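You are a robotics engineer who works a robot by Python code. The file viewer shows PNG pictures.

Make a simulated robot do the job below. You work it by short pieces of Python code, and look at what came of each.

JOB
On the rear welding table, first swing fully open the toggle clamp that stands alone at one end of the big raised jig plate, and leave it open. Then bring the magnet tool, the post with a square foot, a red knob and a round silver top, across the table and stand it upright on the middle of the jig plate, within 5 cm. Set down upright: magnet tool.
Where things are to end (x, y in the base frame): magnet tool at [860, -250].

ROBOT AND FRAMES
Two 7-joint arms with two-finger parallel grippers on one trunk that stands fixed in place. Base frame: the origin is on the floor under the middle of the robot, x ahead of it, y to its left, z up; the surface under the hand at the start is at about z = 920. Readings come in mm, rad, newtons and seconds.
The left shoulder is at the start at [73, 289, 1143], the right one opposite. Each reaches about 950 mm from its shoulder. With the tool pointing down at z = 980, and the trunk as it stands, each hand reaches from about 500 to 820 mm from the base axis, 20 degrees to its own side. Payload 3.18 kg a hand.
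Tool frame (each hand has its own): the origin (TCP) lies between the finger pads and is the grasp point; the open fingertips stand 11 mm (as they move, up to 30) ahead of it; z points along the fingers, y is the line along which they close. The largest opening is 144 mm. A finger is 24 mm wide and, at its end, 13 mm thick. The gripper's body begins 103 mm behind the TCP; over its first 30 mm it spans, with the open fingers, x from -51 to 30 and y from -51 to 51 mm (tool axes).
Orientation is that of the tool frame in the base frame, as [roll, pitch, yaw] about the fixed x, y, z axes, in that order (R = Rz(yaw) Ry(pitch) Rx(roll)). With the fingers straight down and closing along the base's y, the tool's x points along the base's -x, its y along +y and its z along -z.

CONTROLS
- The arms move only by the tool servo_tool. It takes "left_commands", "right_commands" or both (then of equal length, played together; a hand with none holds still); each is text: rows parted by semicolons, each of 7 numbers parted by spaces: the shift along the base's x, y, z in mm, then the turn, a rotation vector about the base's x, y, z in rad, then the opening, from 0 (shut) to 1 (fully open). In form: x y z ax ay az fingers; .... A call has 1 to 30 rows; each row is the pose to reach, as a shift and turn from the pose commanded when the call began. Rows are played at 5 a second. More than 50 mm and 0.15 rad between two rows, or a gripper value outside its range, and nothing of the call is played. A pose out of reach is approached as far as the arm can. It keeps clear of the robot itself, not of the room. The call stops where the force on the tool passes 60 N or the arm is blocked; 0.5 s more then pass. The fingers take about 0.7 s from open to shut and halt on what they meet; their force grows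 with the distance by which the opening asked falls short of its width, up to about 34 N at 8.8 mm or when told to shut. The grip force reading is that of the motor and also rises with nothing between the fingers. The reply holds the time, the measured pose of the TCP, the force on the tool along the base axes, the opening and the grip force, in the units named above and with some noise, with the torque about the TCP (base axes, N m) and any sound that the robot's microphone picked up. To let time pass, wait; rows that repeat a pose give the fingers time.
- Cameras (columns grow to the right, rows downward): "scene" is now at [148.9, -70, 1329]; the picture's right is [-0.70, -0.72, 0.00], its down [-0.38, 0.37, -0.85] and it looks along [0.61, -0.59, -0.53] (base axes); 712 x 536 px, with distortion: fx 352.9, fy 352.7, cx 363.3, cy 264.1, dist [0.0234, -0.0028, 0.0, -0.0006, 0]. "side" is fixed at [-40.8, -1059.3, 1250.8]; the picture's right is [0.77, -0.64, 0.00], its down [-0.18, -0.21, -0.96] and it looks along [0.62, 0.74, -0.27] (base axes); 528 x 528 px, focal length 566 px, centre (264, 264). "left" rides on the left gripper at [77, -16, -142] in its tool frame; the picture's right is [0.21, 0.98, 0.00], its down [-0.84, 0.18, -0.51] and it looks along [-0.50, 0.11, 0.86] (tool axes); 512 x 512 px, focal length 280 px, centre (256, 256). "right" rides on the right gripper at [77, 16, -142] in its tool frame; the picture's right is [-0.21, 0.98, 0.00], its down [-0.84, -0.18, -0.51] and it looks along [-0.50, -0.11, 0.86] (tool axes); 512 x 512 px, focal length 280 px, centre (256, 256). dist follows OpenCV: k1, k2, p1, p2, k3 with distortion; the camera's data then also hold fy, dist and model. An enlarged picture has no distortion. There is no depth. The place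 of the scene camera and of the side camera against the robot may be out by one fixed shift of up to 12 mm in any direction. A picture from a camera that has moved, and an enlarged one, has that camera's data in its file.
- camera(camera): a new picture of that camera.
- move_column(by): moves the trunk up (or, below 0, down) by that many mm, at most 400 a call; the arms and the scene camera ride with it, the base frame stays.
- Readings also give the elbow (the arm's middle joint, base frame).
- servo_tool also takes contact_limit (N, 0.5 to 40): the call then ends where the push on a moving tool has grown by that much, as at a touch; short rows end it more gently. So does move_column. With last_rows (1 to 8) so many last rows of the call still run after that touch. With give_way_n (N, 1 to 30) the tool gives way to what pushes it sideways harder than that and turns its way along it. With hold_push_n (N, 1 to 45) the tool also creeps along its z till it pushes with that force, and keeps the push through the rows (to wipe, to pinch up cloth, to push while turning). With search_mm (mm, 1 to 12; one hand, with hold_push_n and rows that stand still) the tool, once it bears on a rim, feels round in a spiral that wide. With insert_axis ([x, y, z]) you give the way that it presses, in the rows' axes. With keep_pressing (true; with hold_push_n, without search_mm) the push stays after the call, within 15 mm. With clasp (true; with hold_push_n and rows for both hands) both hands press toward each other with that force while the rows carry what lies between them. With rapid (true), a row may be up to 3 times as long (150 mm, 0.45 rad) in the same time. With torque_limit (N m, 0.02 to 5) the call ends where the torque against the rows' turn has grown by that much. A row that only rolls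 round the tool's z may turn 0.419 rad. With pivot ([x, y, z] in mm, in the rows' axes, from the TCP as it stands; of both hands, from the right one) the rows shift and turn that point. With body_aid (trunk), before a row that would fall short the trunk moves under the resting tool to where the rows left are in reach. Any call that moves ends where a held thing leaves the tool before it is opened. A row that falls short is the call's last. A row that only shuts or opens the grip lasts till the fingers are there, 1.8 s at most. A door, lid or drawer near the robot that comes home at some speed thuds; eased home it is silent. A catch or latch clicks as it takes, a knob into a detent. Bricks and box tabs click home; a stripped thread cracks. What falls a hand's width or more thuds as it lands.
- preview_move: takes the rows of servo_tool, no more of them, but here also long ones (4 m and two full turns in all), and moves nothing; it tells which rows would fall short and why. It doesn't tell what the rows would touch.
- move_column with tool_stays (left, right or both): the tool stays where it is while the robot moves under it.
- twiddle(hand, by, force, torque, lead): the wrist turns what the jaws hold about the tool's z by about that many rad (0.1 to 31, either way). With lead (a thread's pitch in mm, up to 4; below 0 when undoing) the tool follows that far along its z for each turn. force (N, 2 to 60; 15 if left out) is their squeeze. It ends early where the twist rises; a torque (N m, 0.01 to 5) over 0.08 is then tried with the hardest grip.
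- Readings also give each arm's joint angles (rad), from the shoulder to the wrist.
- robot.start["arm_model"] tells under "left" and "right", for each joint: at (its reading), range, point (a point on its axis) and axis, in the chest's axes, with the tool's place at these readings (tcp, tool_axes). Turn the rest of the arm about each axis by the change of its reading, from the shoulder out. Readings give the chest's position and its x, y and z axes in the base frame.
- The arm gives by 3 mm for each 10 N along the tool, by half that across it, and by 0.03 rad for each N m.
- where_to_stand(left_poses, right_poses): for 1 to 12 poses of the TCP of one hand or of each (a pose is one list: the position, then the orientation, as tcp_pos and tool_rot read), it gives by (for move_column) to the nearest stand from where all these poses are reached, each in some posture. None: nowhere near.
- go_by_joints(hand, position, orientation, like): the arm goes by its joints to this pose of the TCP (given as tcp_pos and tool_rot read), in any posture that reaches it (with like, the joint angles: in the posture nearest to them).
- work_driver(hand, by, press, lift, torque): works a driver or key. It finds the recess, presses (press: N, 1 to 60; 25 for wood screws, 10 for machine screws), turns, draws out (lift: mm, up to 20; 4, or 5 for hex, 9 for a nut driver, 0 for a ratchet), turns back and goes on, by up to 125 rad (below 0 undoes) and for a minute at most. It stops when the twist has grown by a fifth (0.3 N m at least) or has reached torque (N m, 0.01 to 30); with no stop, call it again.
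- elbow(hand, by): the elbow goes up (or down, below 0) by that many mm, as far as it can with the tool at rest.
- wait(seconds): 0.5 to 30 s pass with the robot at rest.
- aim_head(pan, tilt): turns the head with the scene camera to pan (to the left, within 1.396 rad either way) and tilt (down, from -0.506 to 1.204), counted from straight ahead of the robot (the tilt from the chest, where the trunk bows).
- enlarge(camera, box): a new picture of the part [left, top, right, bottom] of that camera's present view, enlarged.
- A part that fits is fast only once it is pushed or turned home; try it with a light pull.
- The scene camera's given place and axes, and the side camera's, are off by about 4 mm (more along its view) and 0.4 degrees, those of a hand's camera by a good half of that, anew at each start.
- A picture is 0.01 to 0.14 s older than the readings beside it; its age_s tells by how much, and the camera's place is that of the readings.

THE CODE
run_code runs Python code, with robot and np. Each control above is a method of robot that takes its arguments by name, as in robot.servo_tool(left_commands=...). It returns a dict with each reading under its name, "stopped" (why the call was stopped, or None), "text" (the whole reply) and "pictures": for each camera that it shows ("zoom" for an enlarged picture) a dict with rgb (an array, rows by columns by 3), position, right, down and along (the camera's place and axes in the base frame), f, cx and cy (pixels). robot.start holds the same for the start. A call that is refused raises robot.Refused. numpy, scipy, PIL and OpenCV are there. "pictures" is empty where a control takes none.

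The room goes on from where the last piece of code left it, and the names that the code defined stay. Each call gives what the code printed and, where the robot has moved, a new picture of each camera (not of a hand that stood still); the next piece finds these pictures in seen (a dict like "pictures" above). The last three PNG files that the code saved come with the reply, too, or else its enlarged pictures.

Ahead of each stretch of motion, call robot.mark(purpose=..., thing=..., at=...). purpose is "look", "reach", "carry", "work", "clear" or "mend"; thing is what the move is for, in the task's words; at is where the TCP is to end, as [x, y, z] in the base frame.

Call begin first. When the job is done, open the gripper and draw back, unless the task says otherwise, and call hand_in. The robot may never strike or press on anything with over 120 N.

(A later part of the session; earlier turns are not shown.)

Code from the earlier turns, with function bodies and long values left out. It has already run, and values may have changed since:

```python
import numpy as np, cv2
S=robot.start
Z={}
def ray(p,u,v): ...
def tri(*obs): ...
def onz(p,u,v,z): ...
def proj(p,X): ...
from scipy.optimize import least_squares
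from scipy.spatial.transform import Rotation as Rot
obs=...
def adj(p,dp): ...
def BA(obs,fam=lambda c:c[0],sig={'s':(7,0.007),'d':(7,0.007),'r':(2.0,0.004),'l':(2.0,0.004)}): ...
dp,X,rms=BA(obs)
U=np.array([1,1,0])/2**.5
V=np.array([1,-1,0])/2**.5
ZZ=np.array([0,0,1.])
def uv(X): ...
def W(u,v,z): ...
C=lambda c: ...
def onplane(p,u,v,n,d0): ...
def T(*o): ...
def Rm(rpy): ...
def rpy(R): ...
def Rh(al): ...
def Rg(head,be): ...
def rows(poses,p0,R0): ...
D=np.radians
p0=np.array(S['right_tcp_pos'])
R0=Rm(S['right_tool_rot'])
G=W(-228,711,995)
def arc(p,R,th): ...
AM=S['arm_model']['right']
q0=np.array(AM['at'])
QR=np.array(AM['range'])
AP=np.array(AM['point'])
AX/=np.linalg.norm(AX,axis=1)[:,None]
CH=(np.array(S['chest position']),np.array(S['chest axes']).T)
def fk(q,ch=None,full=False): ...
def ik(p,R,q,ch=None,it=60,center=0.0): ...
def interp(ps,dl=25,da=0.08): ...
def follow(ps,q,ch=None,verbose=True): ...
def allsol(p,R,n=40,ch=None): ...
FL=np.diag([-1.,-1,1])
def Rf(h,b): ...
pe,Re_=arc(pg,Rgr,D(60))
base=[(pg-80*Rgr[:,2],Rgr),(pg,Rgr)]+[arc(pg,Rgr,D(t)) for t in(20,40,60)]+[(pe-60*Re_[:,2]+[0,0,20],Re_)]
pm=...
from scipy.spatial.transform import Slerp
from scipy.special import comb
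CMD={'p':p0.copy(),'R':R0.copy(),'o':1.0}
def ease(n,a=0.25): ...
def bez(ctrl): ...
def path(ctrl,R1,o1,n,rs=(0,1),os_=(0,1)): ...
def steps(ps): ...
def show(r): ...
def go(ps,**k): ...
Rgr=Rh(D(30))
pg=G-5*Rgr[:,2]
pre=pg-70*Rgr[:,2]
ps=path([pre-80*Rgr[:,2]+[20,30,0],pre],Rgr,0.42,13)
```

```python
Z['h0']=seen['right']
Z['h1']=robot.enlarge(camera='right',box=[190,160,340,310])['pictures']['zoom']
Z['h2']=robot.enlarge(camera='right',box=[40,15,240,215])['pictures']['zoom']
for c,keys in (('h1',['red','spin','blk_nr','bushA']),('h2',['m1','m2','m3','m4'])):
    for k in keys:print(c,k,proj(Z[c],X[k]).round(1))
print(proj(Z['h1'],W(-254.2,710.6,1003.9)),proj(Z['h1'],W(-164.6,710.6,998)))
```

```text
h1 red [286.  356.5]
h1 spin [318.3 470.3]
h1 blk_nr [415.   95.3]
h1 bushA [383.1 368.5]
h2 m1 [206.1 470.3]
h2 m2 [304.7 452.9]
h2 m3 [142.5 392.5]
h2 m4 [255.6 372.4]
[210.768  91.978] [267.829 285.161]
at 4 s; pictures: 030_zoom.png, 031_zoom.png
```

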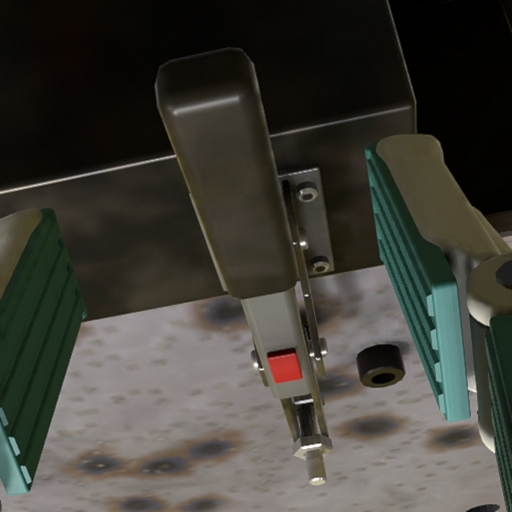

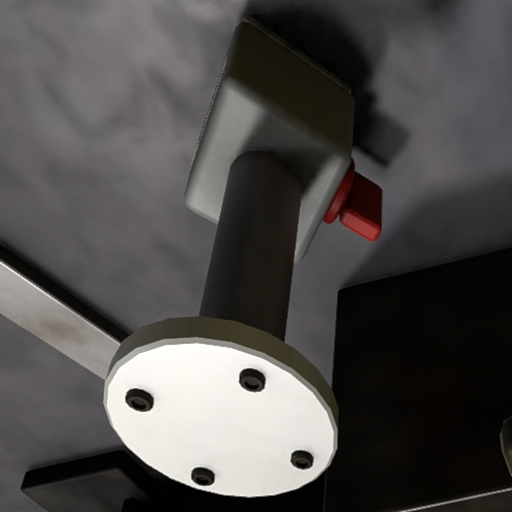

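```python
obs['red'].append(('h1',285,367));obs['spin'].append(('h1',318,481));obs['blk_nr'].append(('h1',413,103));obs['bushA'].append(('h1',382,378))
obs['m1'].append(('h2',203,477));obs['m2'].append(('h2',302,461));obs['m3'].append(('h2',139,401));obs['m4'].append(('h2',252,381))
obs['scr_rear'].append(('h1',307,194));obs['scr_front'].append(('h1',320,266));obs['apiv'].append(('h1',326,349));obs['hpiv'].append(('h1',307,245))
obs['gend']=[('s3',517,131),('r3',127,76),('d2',228,424),('h1',207,103)]
def adjc(p,d,e=None):
    B=np.c_[p['right'],p['down'],p['along']]
    dd=np.r_[B@d[:3],B@d[3:]]
    if e is not None:dd=dd+e
    return adj(p,dd)
def BA2(obs):
    keys=list(obs);X0=np.array([tri(*[(Z[c],u,v) for c,u,v in obs[k]])[0] for k in keys])
    def cam(c,x):
        if c[0]=='s':return adj(Z[c],x[0:6])
        if c[0]=='d':return adj(Z[c],x[6:12])
        return adjc(Z[c],x[12:18],x[18:24] if c[0]=='r' else x[24:30])
    sg=np.r_[[7]*3,[.006]*3,[7]*3,[.006]*3,[2]*3,[.004]*3,[.7]*3,[.002]*3,[.7]*3,[.002]*3]
    def f(x):
        Xs=x[30:].reshape(-1,3);r=[]
        for k,Xk in zip(keys,Xs):
            for c,u,v in obs[k]:r+=list((proj(cam(c,x),Xk)-[u,v])/(1.0 if c[1]=='0' else 1.5))
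        return np.r_[r,x[:30]/sg]
    s=least_squares(f,np.r_[np.zeros(30),X0.ravel()],x_scale='jac',loss='soft_l1')
    return s.x[:30],dict(zip(keys,s.x[30:].reshape(-1,3))),np.sqrt(np.mean(s.fun**2)),(lambda c:cam(c,s.x))
xx,X2,rms,C=BA2(obs);print(rms,xx.reshape(-1,6))
for k in X2:print(k,X2[k].round(1),uv(X2[k]))
print('foot',T(('s3',340,408),('r3',333,232),('h2',229,84)),T(('s3',324,504),('h2',246,19)))
```

```text
0.5808769138246653 [[  1.872 -11.585  -0.361   0.005  -0.003  -0.002]
 [  2.577  -8.477   0.844  -0.001   0.     -0.001]
 [  0.751  -0.333   0.076   0.002  -0.     -0.   ]
 [  0.018  -0.111   0.269  -0.001  -0.001  -0.   ]
 [ -0.061   0.235  -0.275  -0.      0.001   0.001]]
red [ 418.5 -586.6 1000.9] [-118.9  710.7 1000.9]
spin [ 500.5 -504.7  999.5] [ -3.  710.8 999.5]
scr_rear [ 402.6 -576.6  934.8] [-123.   692.4  934.8]
scr_front [ 437.9 -541.2  934.5] [-73.1 692.3 934.5]
hpiv [ 408.1 -576.2  953. ] [-118.9  696.1  953. ]
apiv [ 440.9 -544.5  971.3] [-73.2 696.8 971.3]
blk_nr [ 354.7 -567.5  927.3] [-150.5  652.1  927.3]
blk_nf [ 422.5 -500.7  928.3] [-55.2 652.8 928.3]
blk_ff [ 547.2 -625.2  927.4] [-55.2 828.9 927.4]
m1 [ 426.9 -752.8  962.9] [-230.4  834.2  962.9]
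m2 [ 402.6 -725.5  963.1] [-228.3  797.7  963.1]
m3 [ 399.3 -777.2  963.1] [-267.2  831.9  963.1]
m4 [ 375.1 -749.7  963.1] [-264.9  795.3  963.1]
bushA [ 507.6 -441.8  932.2] [ 46.5 671.3 932.2]
bushB [ 674.1 -609.9  931.6] [ 45.4 907.9 931.6]
hole1 [ 528.7 -321.4  918.2] [146.6 601.1 918.2]
gend [ 322.5 -682.3 1005.6] [-254.4  710.5 1005.6]
foot (array([ 383.7, -763.1,  777.6]), array([-268.3,  810.9,  777.6]), [6.4, 16.0, 11.5]) (array([ 387.9, -773.2,  711.8]), array([-272.4,  821. ,  711.8]), [1.1, 1.1])
at 4 s; pictures: none, as the robot has not moved
```

```python
PIV=W(-119,710.6,952);G=W(-228,710.6,997)
pg=G-6*Rgr[:,2]
ps=path([pg],Rgr,0.30,6)
ps+=[(pg,Rgr,0.0)]
print(steps(ps))
robot.mark(purpose='reach',thing='toggle clamp handle',at=[float(a) for a in pg.round()])
r=go(ps)
```

```text
(np.float64(13.480727725565853), 1.264727322531954e-16)
stopped None
clock: 6.1
left_tcp_pos: [414.1, -59.7, 1195.1]
left_tool_rot: [-3.14, 0.001, -3.141]
left_force: [0.3, 0.2, 0.1]
left_ft_torque: [0.03, -0.01, -0.01]
left_opening: 143.9
left_grasp_force: 0.1
left_joint angles: [2.396, 0.023, -1.55, 1.408, -1.592, 2.108, -2.419]
left_elbow: [349.1, 263.2, 1380.2]
right_tcp_pos: [338.2, -665.9, 1003.8]
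right_tool_rot: [3.139, 0.524, -2.357]
right_force: [-1.8, 1.3, -0.2]
right_ft_torque: [0.15, 0.14, 0.14]
right_opening: 22.0
right_grasp_force: 33.9
right_joint angles: [1.682, 2.016, -1.354, 1.717, -1.663, 1.845, 1.517]
right_elbow: [-54.9, -630.0, 1150.3]
right joints allow a turn about the tool's z of: [1.396, -4.538]
trunk travel left (down, up): [-225.0, 144.0]
chest position: [52.5, 0.4, 1144.0]
chest axes: [[0.9935, 0.0, -0.1135], [0.0, 1.0, -0.0002], [0.1135, 0.0002, 0.9935]]
head pan, tilt: [-0.77, 0.564]
at 6 s; pictures: scene, right, side
```

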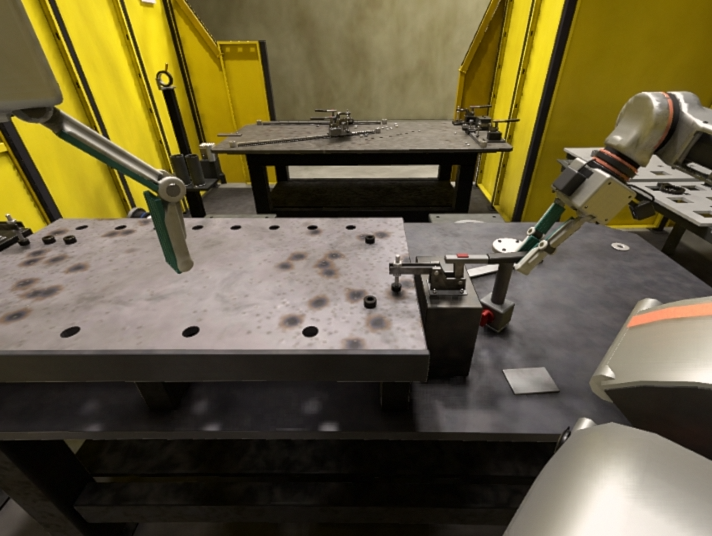

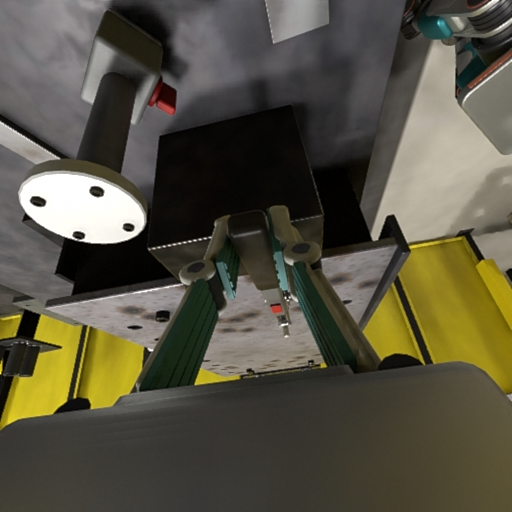

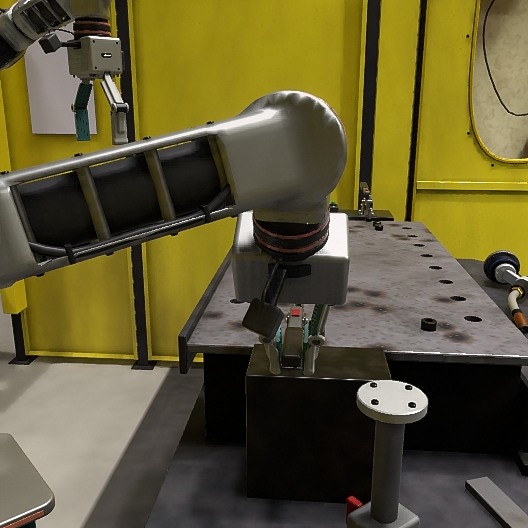

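```python
def ang(r):
    p=np.array(r['right_tcp_pos'])-PIV;g=pg-PIV
    a=lambda w:np.arctan2(w[2],-(w@U))
    return np.degrees(a(p)-a(g)),np.hypot(p@U,p[2])-np.hypot(g@U,g[2])
def ftan(r):
    p=np.array(r['right_tcp_pos'])-PIV;p-=V*(p@V);p/=np.linalg.norm(p);t=np.cross(-V,p);F=np.array(r['right_force'])
    return 'tan %.1f rad %.1f lat %.1f'%(F@t,F@p,F@V)
ps=[(*arc(pg,Rgr,D(t)),0.0) for t in np.arange(2.5,42.6,2.5)]
robot.mark(purpose='work',thing='toggle clamp handle',at=[float(a) for a in ps[-1][0].round()])
r=go(ps,contact_limit=30)
print(ang(r),ftan(r))
Z['s4']=robot.enlarge(camera='scene',box=[375,175,555,310])['pictures']['zoom']
```

```text
stopped None
clock: 10.5
left_tcp_pos: [413.4, -59.7, 1195.2]
left_tool_rot: [-3.14, 0.003, -3.141]
left_force: [-1.4, -0.2, 0.0]
left_ft_torque: [-0.01, -0.01, 0.0]
left_opening: 143.9
left_grasp_force: 0.1
left_joint angles: [2.391, 0.023, -1.55, 1.41, -1.593, 2.108, -2.417]
left_elbow: [353.5, 264.3, 1382.4]
right_tcp_pos: [383.2, -621.3, 1066.6]
right_tool_rot: [3.135, -0.222, -2.354]
right_force: [-6.7, -0.8, 3.9]
right_ft_torque: [0.03, 0.29, 0.02]
right_opening: 22.0
right_grasp_force: 34.2
right_joint angles: [0.051, 1.738, 0.384, 1.787, -2.662, 2.779, 1.382]
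right_elbow: [106.5, -645.8, 1214.4]
right joints allow a turn about the tool's z of: [1.571, -4.712]
trunk travel left (down, up): [-225.0, 144.0]
chest position: [53.1, 0.5, 1146.1]
chest axes: [[0.9939, 0.0, -0.1106], [0.0, 1.0, -0.0002], [0.1106, 0.0002, 0.9939]]
head pan, tilt: [-0.77, 0.564]
(np.float64(42.55584353727302), np.float64(2.0448446296524168)) tan -3.3 rad 5.7 lat -4.2
at 11 s; pictures: scene, right, side, 035_zoom.png
```

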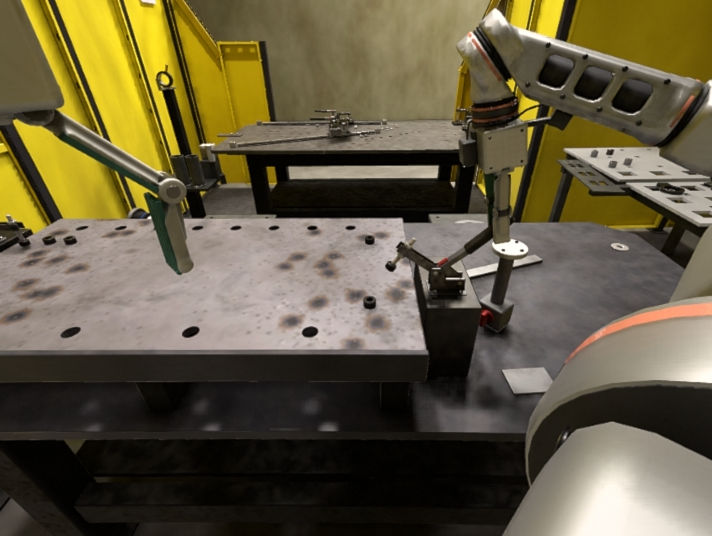

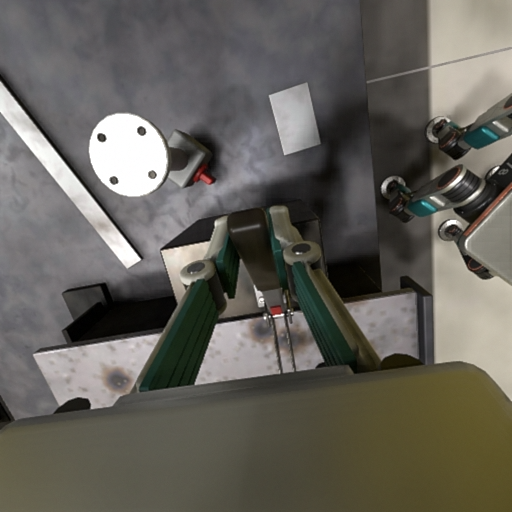

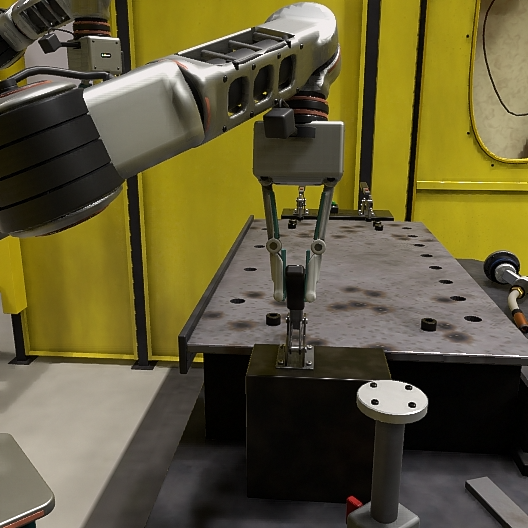

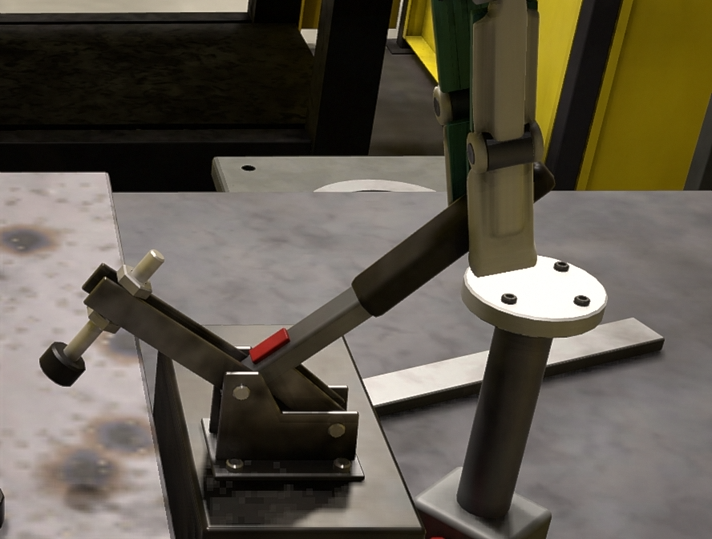

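```python
ts=np.arange(45,100.1,2.5)
ps=[(*arc(pg,Rgr,D(t)),0.0) for t in ts]
print(list(enumerate(ts,1)))
print(robot.preview_move(right_commands=rows(ps,CMD['p'],CMD['R']))['text'])
Z['s4']=Z['s4'];c=adj(Z['s4'],xx[:6])
for n,(a,b) in dict(apiv=(241,392),hpiv=(337,430),armtipA=(108,279),armtipB=(85,304),spintop=(157,255),pad=(60,366),nose=(246,362),gs=(360,285),ge=(540,163)).items():
    print(n,uv(onplane(c,a,b,V,697 if 'piv' in n else 703 if 'arm' in n else 710)))
```

```text
[(1, np.float64(45.0)), (2, np.float64(47.5)), (3, np.float64(50.0)), (4, np.float64(52.5)), (5, np.float64(55.0)), (6, np.float64(57.5)), (7, np.float64(60.0)), (8, np.float64(62.5)), (9, np.float64(65.0)), (10, np.float64(67.5)), (11, np.float64(70.0)), (12, np.float64(72.5)), (13, np.float64(75.0)), (14, np.float64(77.5)), (15, np.float64(80.0)), (16, np.float64(82.5)), (17, np.float64(85.0)), (18, np.float64(87.5)), (19, np.float64(90.0)), (20, np.float64(92.5)), (21, np.float64(95.0)), (22, np.float64(97.5)), (23, np.float64(100.0))]
right hand would fall short: row 21, 22, 23 (row 21: joint 2, 6 at its end (1 is at the shoulder); short by 5.0 mm and 0.035 rad; another posture of the arm reaches the last pose; with body_aid the robot looks for a place from which the rows are in reach)
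apiv [-73.2 697.  971.2]
hpiv [-119.7  697.   950.1]
armtipA [ -10.3  703.  1026.7]
armtipB [  -0.8  703.  1014. ]
spintop [ -31.9  710.  1034.9]
pad [  8.7 710.  976.7]
nose [-76.8 710.  979.1]
gs [-123.   710.  1019.9]
ge [-189.8  710.  1078.9]
at 11 s; pictures: scene, side
```

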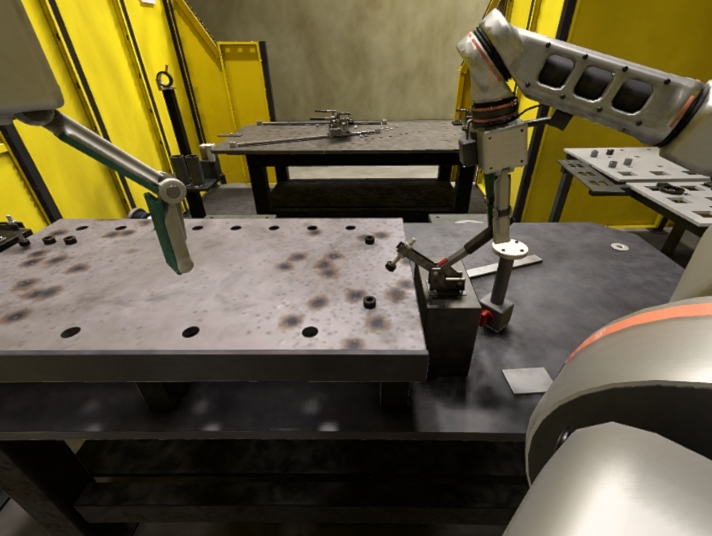

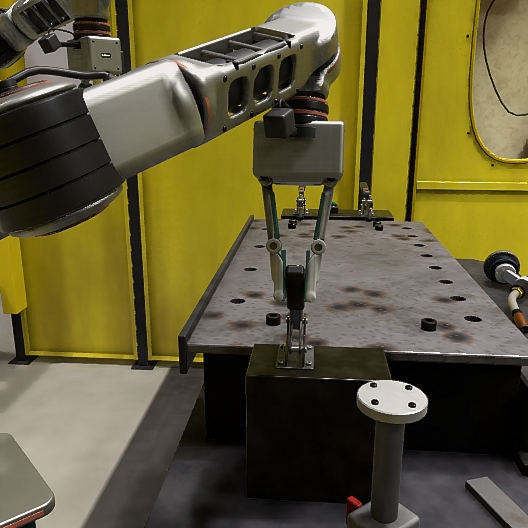

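```python
ts=np.arange(44.5,90.1,2.0)
ps=[(*arc(pg,Rgr,D(t)),0.0) for t in ts]
robot.mark(purpose='work',thing='toggle clamp handle',at=[float(a) for a in arc(pg,Rgr,D(70))[0].round()])
r=go(ps,contact_limit=12)
print(ang(r),ftan(r))
Z['s5']=robot.enlarge(camera='scene',box=[375,175,555,310])['pictures']['zoom']
Z['d5']=robot.enlarge(camera='side',box=[230,240,370,380])['pictures']['zoom']
```

```text
stopped stopped in row 10 (right hand): the force on the tool changed by as much as was asked; the commanded pose now lies on the row's line, as far along as the tool got
clock: 13.0
left_tcp_pos: [413.0, -59.0, 1194.4]
left_tool_rot: [-3.14, 0.003, -3.141]
left_force: [-0.1, -1.1, 0.1]
left_ft_torque: [0.0, -0.02, 0.01]
left_opening: 143.9
left_grasp_force: 0.0
left_joint angles: [2.389, 0.023, -1.55, 1.412, -1.593, 2.105, -2.416]
left_elbow: [348.9, 265.9, 1382.0]
right_tcp_pos: [404.3, -599.8, 1076.4]
right_tool_rot: [3.136, -0.497, -2.357]
right_force: [-6.6, -2.3, 3.8]
right_ft_torque: [-0.04, 0.03, 0.02]
right_opening: 22.0
right_grasp_force: 33.7
right_joint angles: [-0.251, 2.068, 0.408, 1.738, -2.344, 2.541, 1.648]
right_elbow: [164.2, -601.0, 1304.3]
right joints allow a turn about the tool's z of: [1.571, -4.887]
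trunk travel left (down, up): [-225.0, 144.0]
chest position: [51.6, 0.6, 1145.5]
chest axes: [[0.9941, 0.0002, -0.1086], [-0.0002, 1.0, 0.0003], [0.1086, -0.0002, 0.9941]]
head pan, tilt: [-0.77, 0.564]
stopped in row 10 (right hand): the force on the tool changed by as much as was asked; the commanded pose now lies on the row's line, as far along as the tool got
(np.float64(57.067474064883314), np.float64(3.1448867533071194)) tan -5.6 rad 4.7 lat -3.0
at 13 s; pictures: scene, right, side, 040_zoom.png, 041_zoom.png
```

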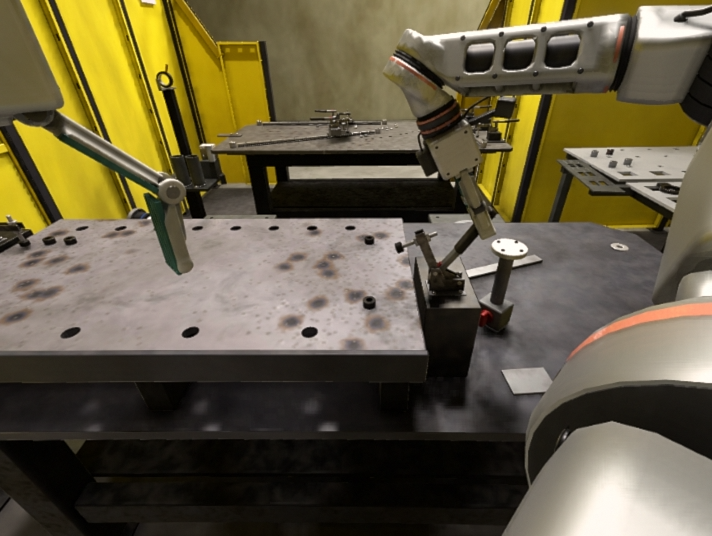

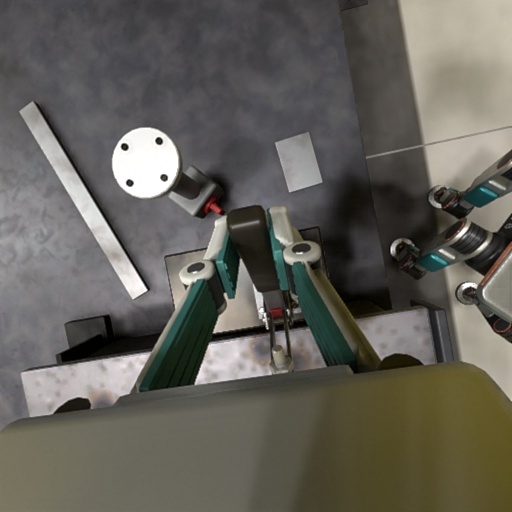

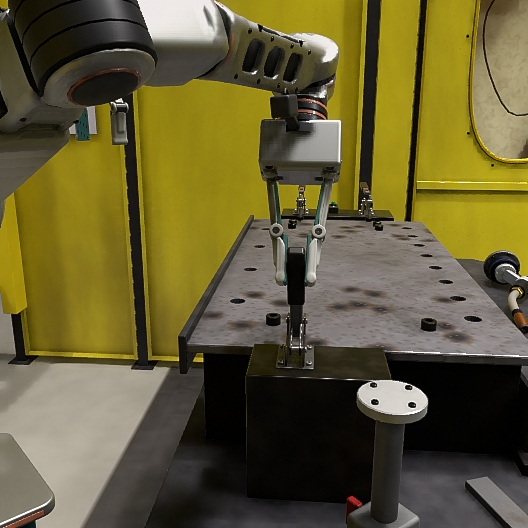

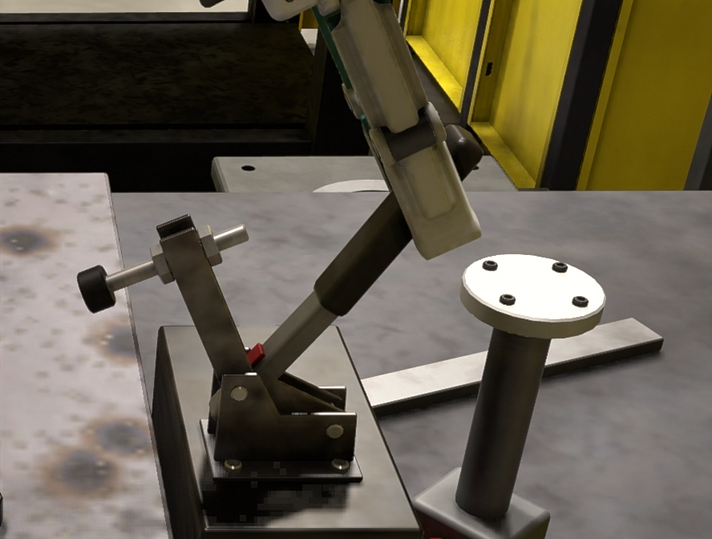

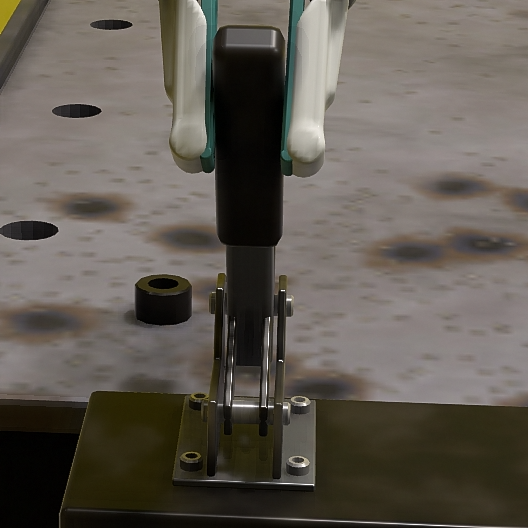

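```python
pc,Rc=CMD['p'].copy(),CMD['R'].copy()
ps=[(*arc(pc,Rc,D(t)),0.0) for t in np.arange(1.0,20.1,1.0)]
robot.mark(purpose='work',thing='toggle clamp handle',at=[float(a) for a in arc(pc,Rc,D(5))[0].round()])
r=go(ps,contact_limit=18)
print(ang(r),ftan(r))
Z['s6']=robot.enlarge(camera='scene',box=[375,175,555,310])['pictures']['zoom']
```

```text
stopped stopped in row 5 (right hand): the force on the tool changed by as much as was asked; the commanded pose now lies on the row's line, as far along as the tool got
clock: 14.6
left_tcp_pos: [413.2, -59.0, 1194.2]
left_tool_rot: [-3.14, 0.001, -3.141]
left_force: [1.2, 0.2, 0.4]
left_ft_torque: [0.01, 0.01, 0.0]
left_opening: 143.9
left_grasp_force: 0.0
left_joint angles: [2.395, 0.023, -1.548, 1.408, -1.593, 2.11, -2.419]
left_elbow: [349.7, 263.9, 1380.3]
right_tcp_pos: [406.3, -599.2, 1075.1]
right_tool_rot: [3.131, -0.565, -2.361]
right_force: [-6.7, -2.7, 1.2]
right_ft_torque: [-0.15, 0.23, -0.01]
right_opening: 22.0
right_grasp_force: 34.2
right_joint angles: [-0.274, 2.143, 0.367, 1.724, -2.295, 2.512, 1.672]
right_elbow: [181.8, -589.0, 1324.1]
right joints allow a turn about the tool's z of: [1.571, -4.887]
trunk travel left (down, up): [-224.0, 145.0]
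chest position: [53.5, 1.6, 1144.1]
chest axes: [[0.9937, 0.0001, -0.1123], [-0.0001, 1.0, 0.0002], [0.1123, -0.0002, 0.9937]]
head pan, tilt: [-0.77, 0.564]
stopped in row 5 (right hand): the force on the tool changed by as much as was asked; the commanded pose now lies on the row's line, as far along as the tool got
(np.float64(57.81325079283097), np.float64(1.5896986528394876)) tan -6.4 rad 2.1 lat -2.8
at 15 s; pictures: scene, right, side, 044_zoom.png
```

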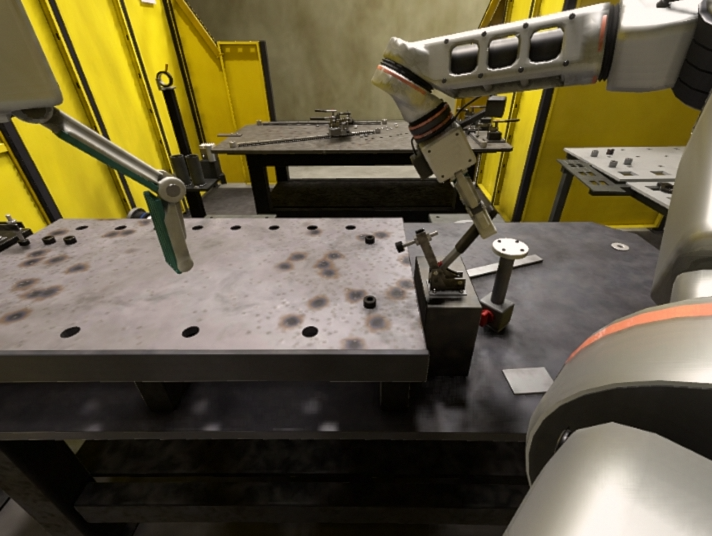

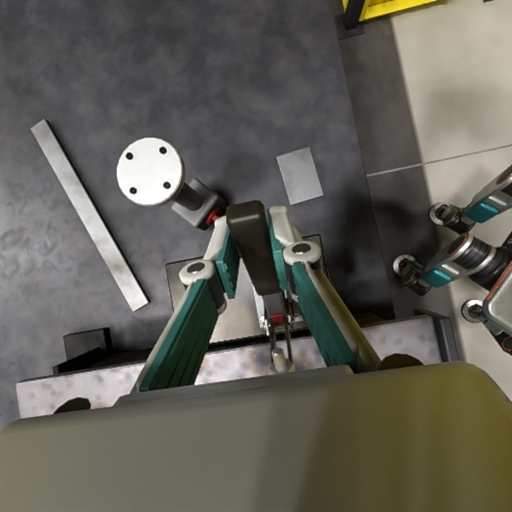

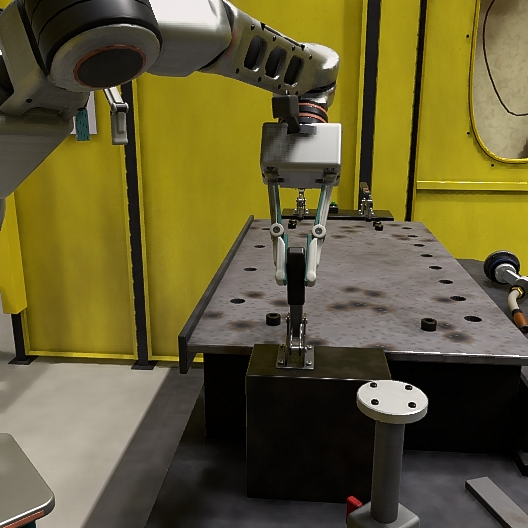

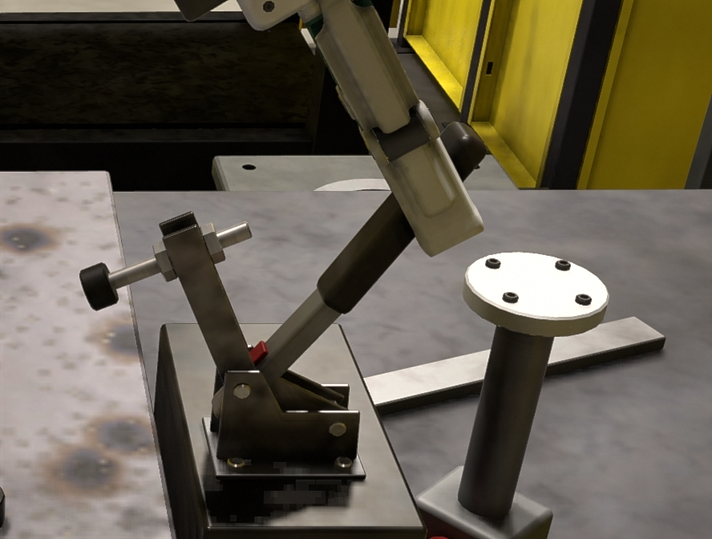

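```python
def handpts(o):
    w=o*144/2;P=[]
    for s in(-1,1):
        for z in np.linspace(-40,30,8):
            for x in(-13,13):
                for y in(0,16):P.append([x,s*(w+y),z])
        for z,y in zip(np.linspace(-40,-103,6),np.linspace(w+18,50,6)):
            for x in(-15,15):
                for dy in (0,-18):P.append([x,s*(y+dy),z])
    for x in np.linspace(-51,30,5):
        for y in np.linspace(-55,55,5):
            for z in(-103,-135,-170):P.append([x,y,z])
    for x in(55,100):
        for y in(-8,40):
            for z in(-125,-175):P.append([x,y,z])
    for a in np.linspace(0,6.28,8):
        for z in(-210,-260):P.append([55*np.cos(a),55*np.sin(a),z])
    return np.array(P)
def dseg(P,a,b):
    t=np.clip((P-a)@(b-a)/((b-a)@(b-a)),0,1);return np.linalg.norm(P-a-t[:,None]*(b-a),axis=1)
HA=arc(W(-100,710.6,992),np.eye(3),1.0)[0];HB=arc(W(-250,710.6,999),np.eye(3),1.0)[0]
print(uv(HA),uv(HB))
MC=np.array([401.0,-751.3,0])
def dcyl(P,c,r,z0,z1):
    a=np.linalg.norm((P-c)[:,:2],axis=1)-r;b=np.maximum(z0-P[:,2],P[:,2]-z1)
    return np.hypot(np.maximum(a,0),np.maximum(b,0))+np.minimum(np.maximum(a,b),0)
def clear(ps):
    for i,(p,R,o) in enumerate(ps):
        P=p+handpts(max(o,.2))@R.T
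        print(i+1,uv(p),'o %.2f handle %.0f disc %.0f post %.0f'%(o,dseg(P,HA,HB).min()-12,dcyl(P,MC,36,948,963).min(),dcyl(P,MC,15,810,948).min()))
Rq=Rf(-30,45);pm=MC+[0,0,882];prem=pm-95*Rq[:,2]
pc,Rc=CMD['p'].copy(),CMD['R'].copy()
CMD['o']=0.42
ps=[(pc,Rc,0.42)]+path([pc-35*U+75*ZZ,W(-290,711,1220),prem-90*Rq[:,2]+[0,0,40],prem],Rq,0.52,25,rs=(0.18,0.97))
print(steps(ps));clear(ps)
print(robot.preview_move(right_commands=rows(ps+[(pm,Rq,.5),(pm+[0,0,250],Rq,.5),(np.array([860,-250,1110.]),Rf(0,45),.5),(np.array([860,-250,1055.]),Rf(0,45),.5)][:4],CMD['p'],CMD['R']))['text'])
```

```text
[-75.1 710.6 957.6] [-150.2  710.6 1087.6]
(np.float64(16.44014785213429), 0.11281571104661639)
1 [-136.4  711.  1075.1] o 0.42 handle 18 disc 114 post 139
2 [-137.8  711.  1078. ] o 0.42 handle 18 disc 116 post 140
3 [-141.1  711.  1084.1] o 0.42 handle 18 disc 119 post 144
4 [-146.4  711.  1092.8] o 0.43 handle 19 disc 123 post 148
5 [-154.1  710.9 1103.3] o 0.43 handle 19 disc 128 post 152
6 [-164.   710.8 1114.6] o 0.43 handle 22 disc 133 post 157
7 [-175.9  710.5 1125.5] o 0.44 handle 31 disc 140 post 162
8 [-189.4  710.1 1134.9] o 0.44 handle 41 disc 147 post 169
9 [-204.2  709.6 1141.9] o 0.45 handle 52 disc 153 post 173
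10 [-220.3  708.9 1144.9] o 0.45 handle 62 disc 155 post 175
11 [-236.3  708.1 1141.8] o 0.46 handle 69 disc 151 post 171
12 [-249.6  707.8 1132.3] o 0.46 handle 69 disc 142 post 162
13 [-258.9  708.  1118.8] o 0.47 handle 64 disc 129 post 150
14 [-265.   708.8 1103.6] o 0.47 handle 55 disc 115 post 136
15 [-269.   710.2 1087.7] o 0.48 handle 49 disc 101 post 123
16 [-271.4  712.1 1071.6] o 0.48 handle 46 disc 86 post 109
17 [-272.7  714.5 1055.3] o 0.49 handle 47 disc 73 post 97
18 [-273.1  717.6 1039.2] o 0.49 handle 53 disc 61 post 86
19 [-272.8  721.2 1023.2] o 0.50 handle 56 disc 50 post 76
20 [-271.9  725.5 1007.3] o 0.50 handle 60 disc 38 post 63
21 [-270.6  730.4  992. ] o 0.51 handle 62 disc 27 post 52
22 [-269.1  735.6  978.2] o 0.51 handle 67 disc 21 post 45
23 [-267.6  740.8  966.5] o 0.51 handle 72 disc 20 post 42
24 [-266.4  745.2  957.6] o 0.52 handle 77 disc 20 post 41
25 [-265.5  748.4  951.7] o 0.52 handle 78 disc 19 post 39
26 [-265.1  749.9  949.2] o 0.52 handle 79 disc 20 post 37
every row is in reach
at 15 s; pictures: scene, side
```

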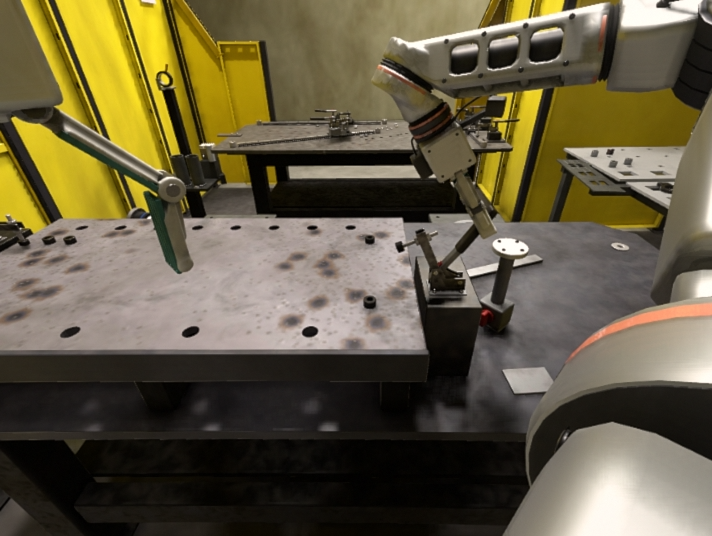

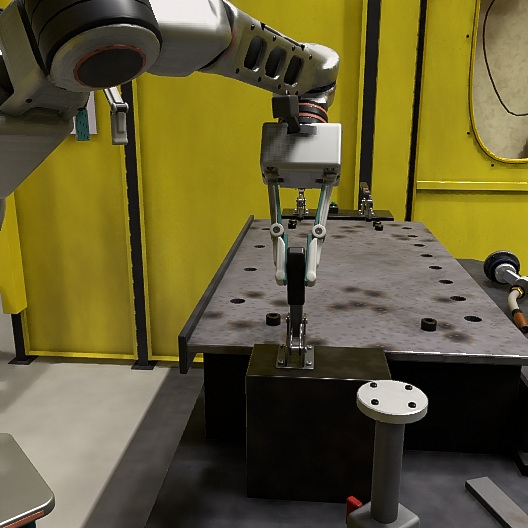

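```python
robot.mark(purpose='clear',thing='toggle clamp handle',at=[float(a) for a in pc.round()])
r=go(ps[:1])
Z['s7']=robot.enlarge(camera='scene',box=[375,175,555,310])['pictures']['zoom']
def clampstate(z):
    c=adj(z,xx[:6]);return c
```

```text
stopped None
clock: 16.1
left_tcp_pos: [413.7, -58.7, 1194.4]
left_tool_rot: [-3.14, 0.001, -3.141]
left_force: [-1.1, 0.6, -0.1]
left_mean force: [0.19, -0.04, -0.13]
left_ft_torque: [0.01, 0.02, 0.06]
left_opening: 143.9
left_grasp_force: 0.1
left_joint angles: [2.395, 0.023, -1.548, 1.408, -1.593, 2.11, -2.419]
left_elbow: [347.7, 266.1, 1382.8]
right_tcp_pos: [406.3, -599.3, 1075.2]
right_tool_rot: [3.131, -0.565, -2.361]
right_force: [0.4, -0.2, -0.9]
right_mean force: [-0.23, -0.11, 0.02]
right_ft_torque: [-0.03, 0.0, 0.03]
right_opening: 60.8
right_grasp_force: 0.0
right_joint angles: [-0.271, 2.142, 0.365, 1.726, -2.295, 2.512, 1.672]
right_elbow: [180.6, -588.8, 1321.3]
right joints allow a turn about the tool's z of: [1.571, -4.887]
trunk travel left (down, up): [-224.0, 145.0]
chest position: [54.4, 0.6, 1144.5]
chest axes: [[0.9936, 0.0, -0.1131], [0.0, 1.0, 0.0], [0.1131, 0.0, 0.9936]]
head pan, tilt: [-0.77, 0.564]
at 16 s; pictures: scene, right, side, 049_zoom.png
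```

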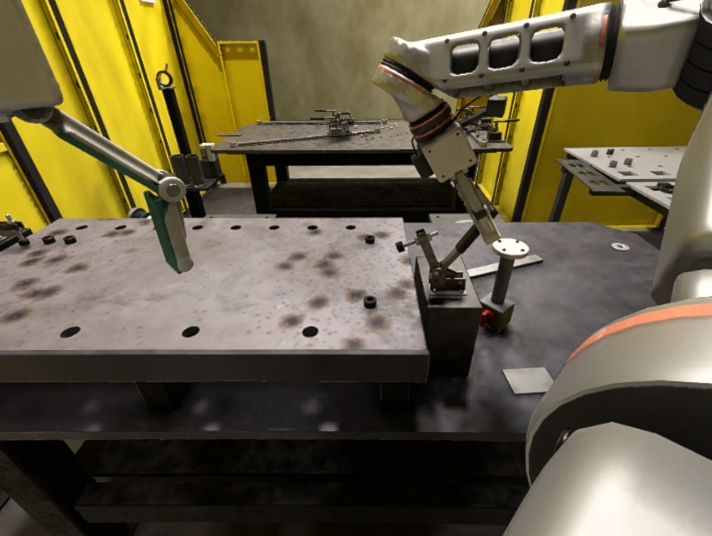

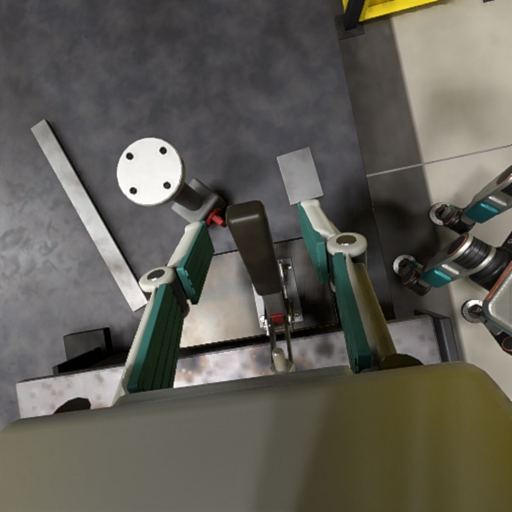

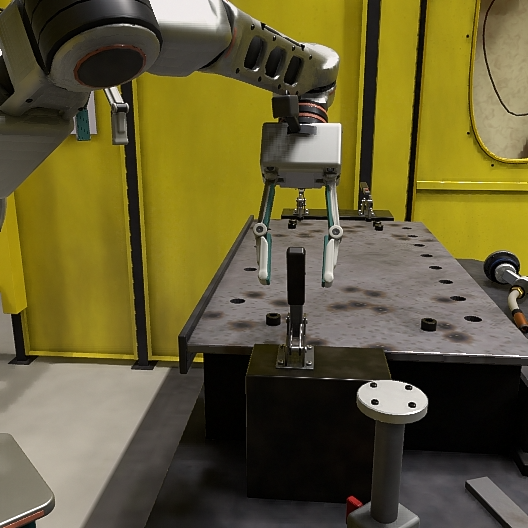

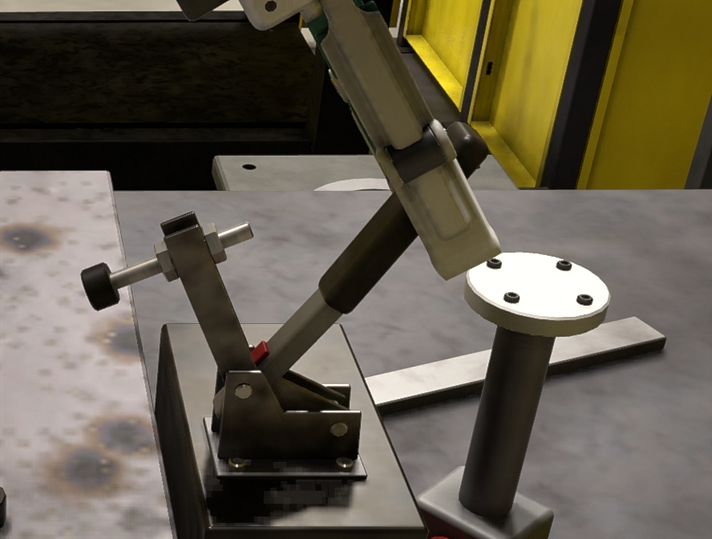

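```python
robot.mark(purpose='reach',thing='magnet tool',at=[float(a) for a in pm.round()])
r=go(ps[1:])
Z['g0']=robot.camera(camera='right')['pictures']['right']
print([ (k,proj(adjc(Z['g0'],xx[12:18]),X2[k]).round(1)) for k in('m1','m2','m3','m4')])
```

```text
stopped None
clock: 21.5
left_tcp_pos: [413.7, -58.6, 1194.3]
left_tool_rot: [-3.14, 0.001, -3.141]
left_force: [0.2, 1.0, -0.5]
left_ft_torque: [-0.02, -0.02, 0.0]
left_opening: 143.9
left_grasp_force: 0.1
left_joint angles: [2.402, 0.023, -1.548, 1.407, -1.592, 2.114, -2.421]
left_elbow: [348.0, 264.7, 1378.0]
right_tcp_pos: [344.4, -717.0, 950.7]
right_tool_rot: [-3.137, -0.783, -0.517]
right_force: [0.8, -0.2, -0.4]
right_ft_torque: [-0.03, 0.0, 0.02]
right_opening: 74.1
right_grasp_force: 0.1
right_joint angles: [1.424, 2.299, -1.51, 2.241, -2.232, 0.805, 0.531]
right_elbow: [-136.2, -580.0, 1201.2]
right joints allow a turn about the tool's z of: [3.491, -4.712]
trunk travel left (down, up): [-224.0, 145.0]
chest position: [53.6, 0.3, 1143.1]
chest axes: [[0.9931, 0.0, -0.117], [0.0, 1.0, 0.0], [0.117, 0.0, 0.9931]]
head pan, tilt: [-0.77, 0.564]
[('m1', array([214.2, 112.4])), ('m2', array([201.4, 164.1])), ('m3', array([271.6, 114.9])), ('m4', array([260.8, 169.4]))]
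at 22 s; pictures: scene, right, side
```

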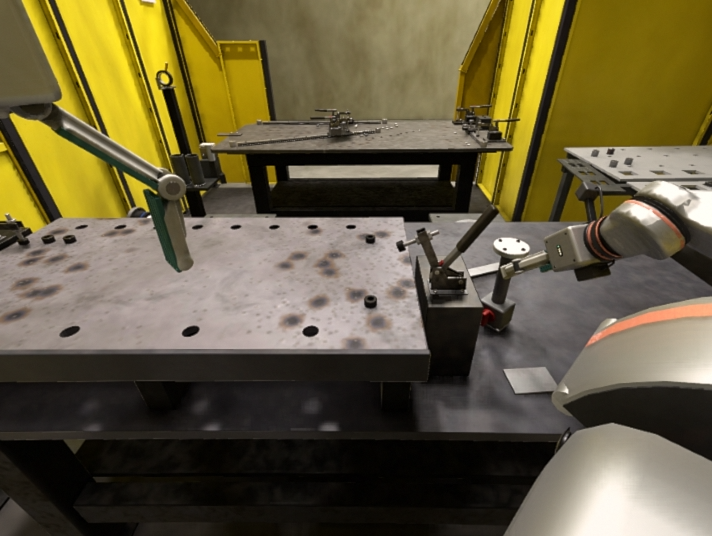

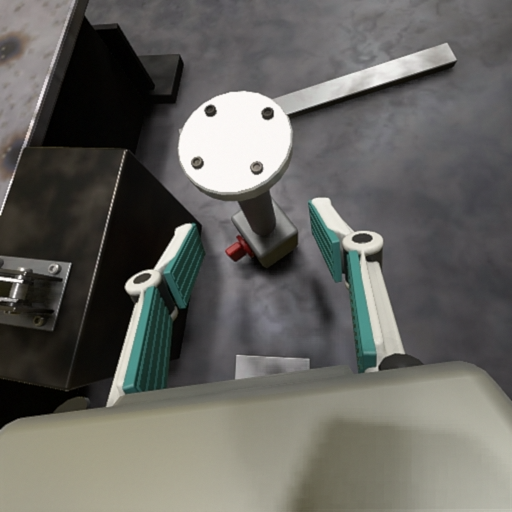

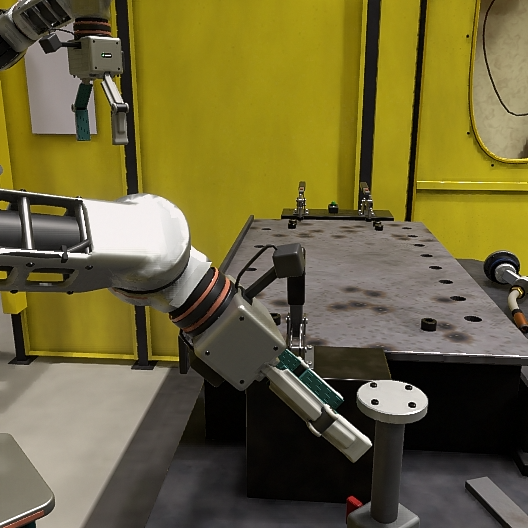

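```python
Z['g1']=robot.enlarge(camera='right',box=[150,80,350,280])['pictures']['zoom']
g=adjc(Z['g0'],xx[12:18])
pts=np.array([onz(g,a,b,963) for a,b in[(210,110),(196.5,162),(268,113),(257,167)]]);print(pts,pts.mean(0))
print('block bottom',uv(onplane(C('d1'),71,467,U,-150.5)),uv(onplane(C('s0'),469,376,V,652)))
print('sheet',T(('s0',503,369),('r0',165,79)),T(('s0',545,367),('r0',120,53)),T(('s0',515,394),('r0',173,49)))
```

```text
[[ 430.2 -751.9  963. ]
 [ 406.  -724.1  963. ]
 [ 402.  -776.5  963. ]
 [ 377.9 -749.   963. ]] [ 404.025 -750.375  963.   ]
block bottom [-150.5  651.4  750.6] [-155.3  652.   751.1]
sheet (array([ 310.3, -626.3,  761.1]), array([-223.4,  662.3,  761.1]), [1.2, 1.2]) (array([ 253.7, -693.9,  759.6]), array([-311.3,  670.1,  759.6]), [1.0, 1.0]) (array([ 267.6, -596.3,  750.4]), array([-232.4,  610.9,  750.4]), [0.8, 0.8])
at 22 s; pictures: 054_zoom.png
```

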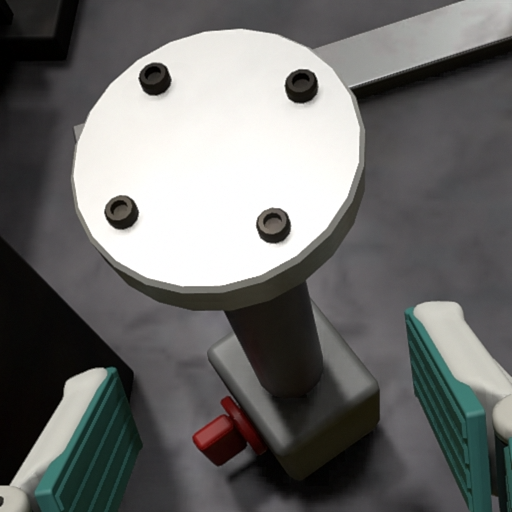

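```python
MC=np.array([402.7,-750.8,0]);pm=MC+[0,0,881]
ps=path([pm],Rq,0.42,7,os_=(0.4,1))+[(pm,Rq,0.0)]
print(steps(ps))
robot.mark(purpose='reach',thing='magnet tool',at=[float(a) for a in pm.round()])
r=go(ps)
```

```text
(np.float64(16.58784476236249), 1.4122994673707338e-16)
stopped None
clock: 24.0
left_tcp_pos: [413.7, -58.7, 1194.2]
left_tool_rot: [-3.14, 0.001, -3.141]
left_force: [-0.8, 0.0, 0.1]
left_ft_torque: [0.02, 0.0, -0.02]
left_opening: 143.9
left_grasp_force: 0.0
left_joint angles: [2.402, 0.021, -1.548, 1.407, -1.592, 2.114, -2.421]
left_elbow: [348.0, 264.7, 1378.0]
right_tcp_pos: [403.8, -750.6, 882.2]
right_tool_rot: [-3.133, -0.778, -0.522]
right_force: [-1.2, -0.7, 0.9]
right_ft_torque: [0.04, -0.02, 0.06]
right_opening: 29.3
right_grasp_force: 34.0
right_joint angles: [1.473, 2.061, -1.686, 2.033, -2.398, 0.723, 0.684]
right_elbow: [-66.8, -625.0, 1168.4]
right joints allow a turn about the tool's z of: [3.316, -4.712]
trunk travel left (down, up): [-224.0, 145.0]
chest position: [53.6, 0.2, 1143.1]
chest axes: [[0.9931, 0.0, -0.117], [0.0, 1.0, 0.0001], [0.117, -0.0001, 0.9931]]
head pan, tilt: [-0.77, 0.564]
at 24 s; pictures: scene, right, side
```

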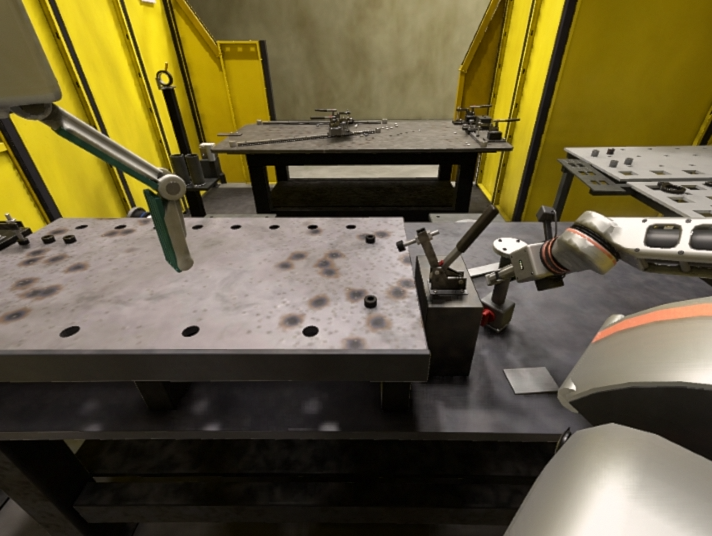

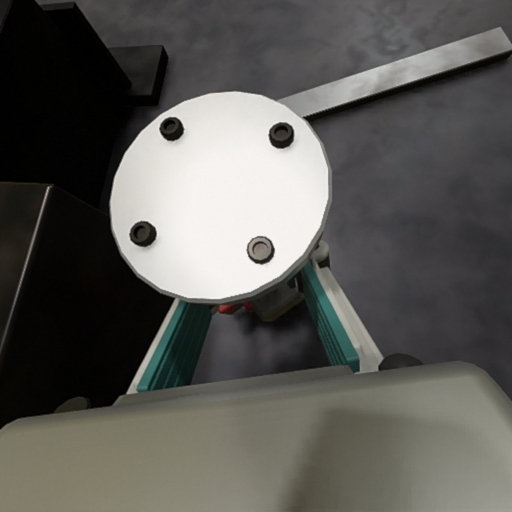

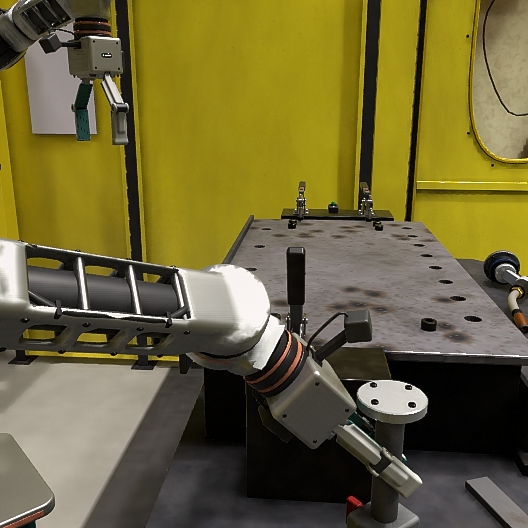

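```python
Z['k0']=seen['right']
ps=path([pm+[0,0,30]],Rq,0.0,5)
robot.mark(purpose='carry',thing='magnet tool',at=[860.0,-250.0,1050.0])
r=go(ps,contact_limit=35)
```

```text
stopped None
clock: 26.5
left_tcp_pos: [416.4, -61.4, 1195.1]
left_tool_rot: [-3.142, 0.001, -3.141]
left_force: [0.3, 0.4, 0.1]
left_ft_torque: [0.0, 0.02, -0.03]
left_opening: 143.9
left_grasp_force: 0.1
left_joint angles: [2.403, 0.023, -1.546, 1.407, -1.592, 2.115, -2.421]
left_elbow: [348.7, 264.0, 1378.0]
right_tcp_pos: [404.9, -749.3, 912.2]
right_tool_rot: [-3.134, -0.777, -0.527]
right_force: [0.7, 0.6, -20.5]
right_ft_torque: [-0.06, -0.04, 0.04]
right_opening: 29.3
right_grasp_force: 34.2
right_joint angles: [1.44, 2.086, -1.581, 2.054, -2.32, 0.782, 0.607]
right_elbow: [-72.6, -621.3, 1180.2]
right joints allow a turn about the tool's z of: [3.316, -4.712]
trunk travel left (down, up): [-224.0, 145.0]
chest position: [54.5, -0.7, 1143.0]
chest axes: [[0.993, 0.0002, -0.1181], [0.0, 1.0, 0.0016], [0.1181, -0.0016, 0.993]]
head pan, tilt: [-0.77, 0.564]
at 27 s; pictures: scene, right, side
```

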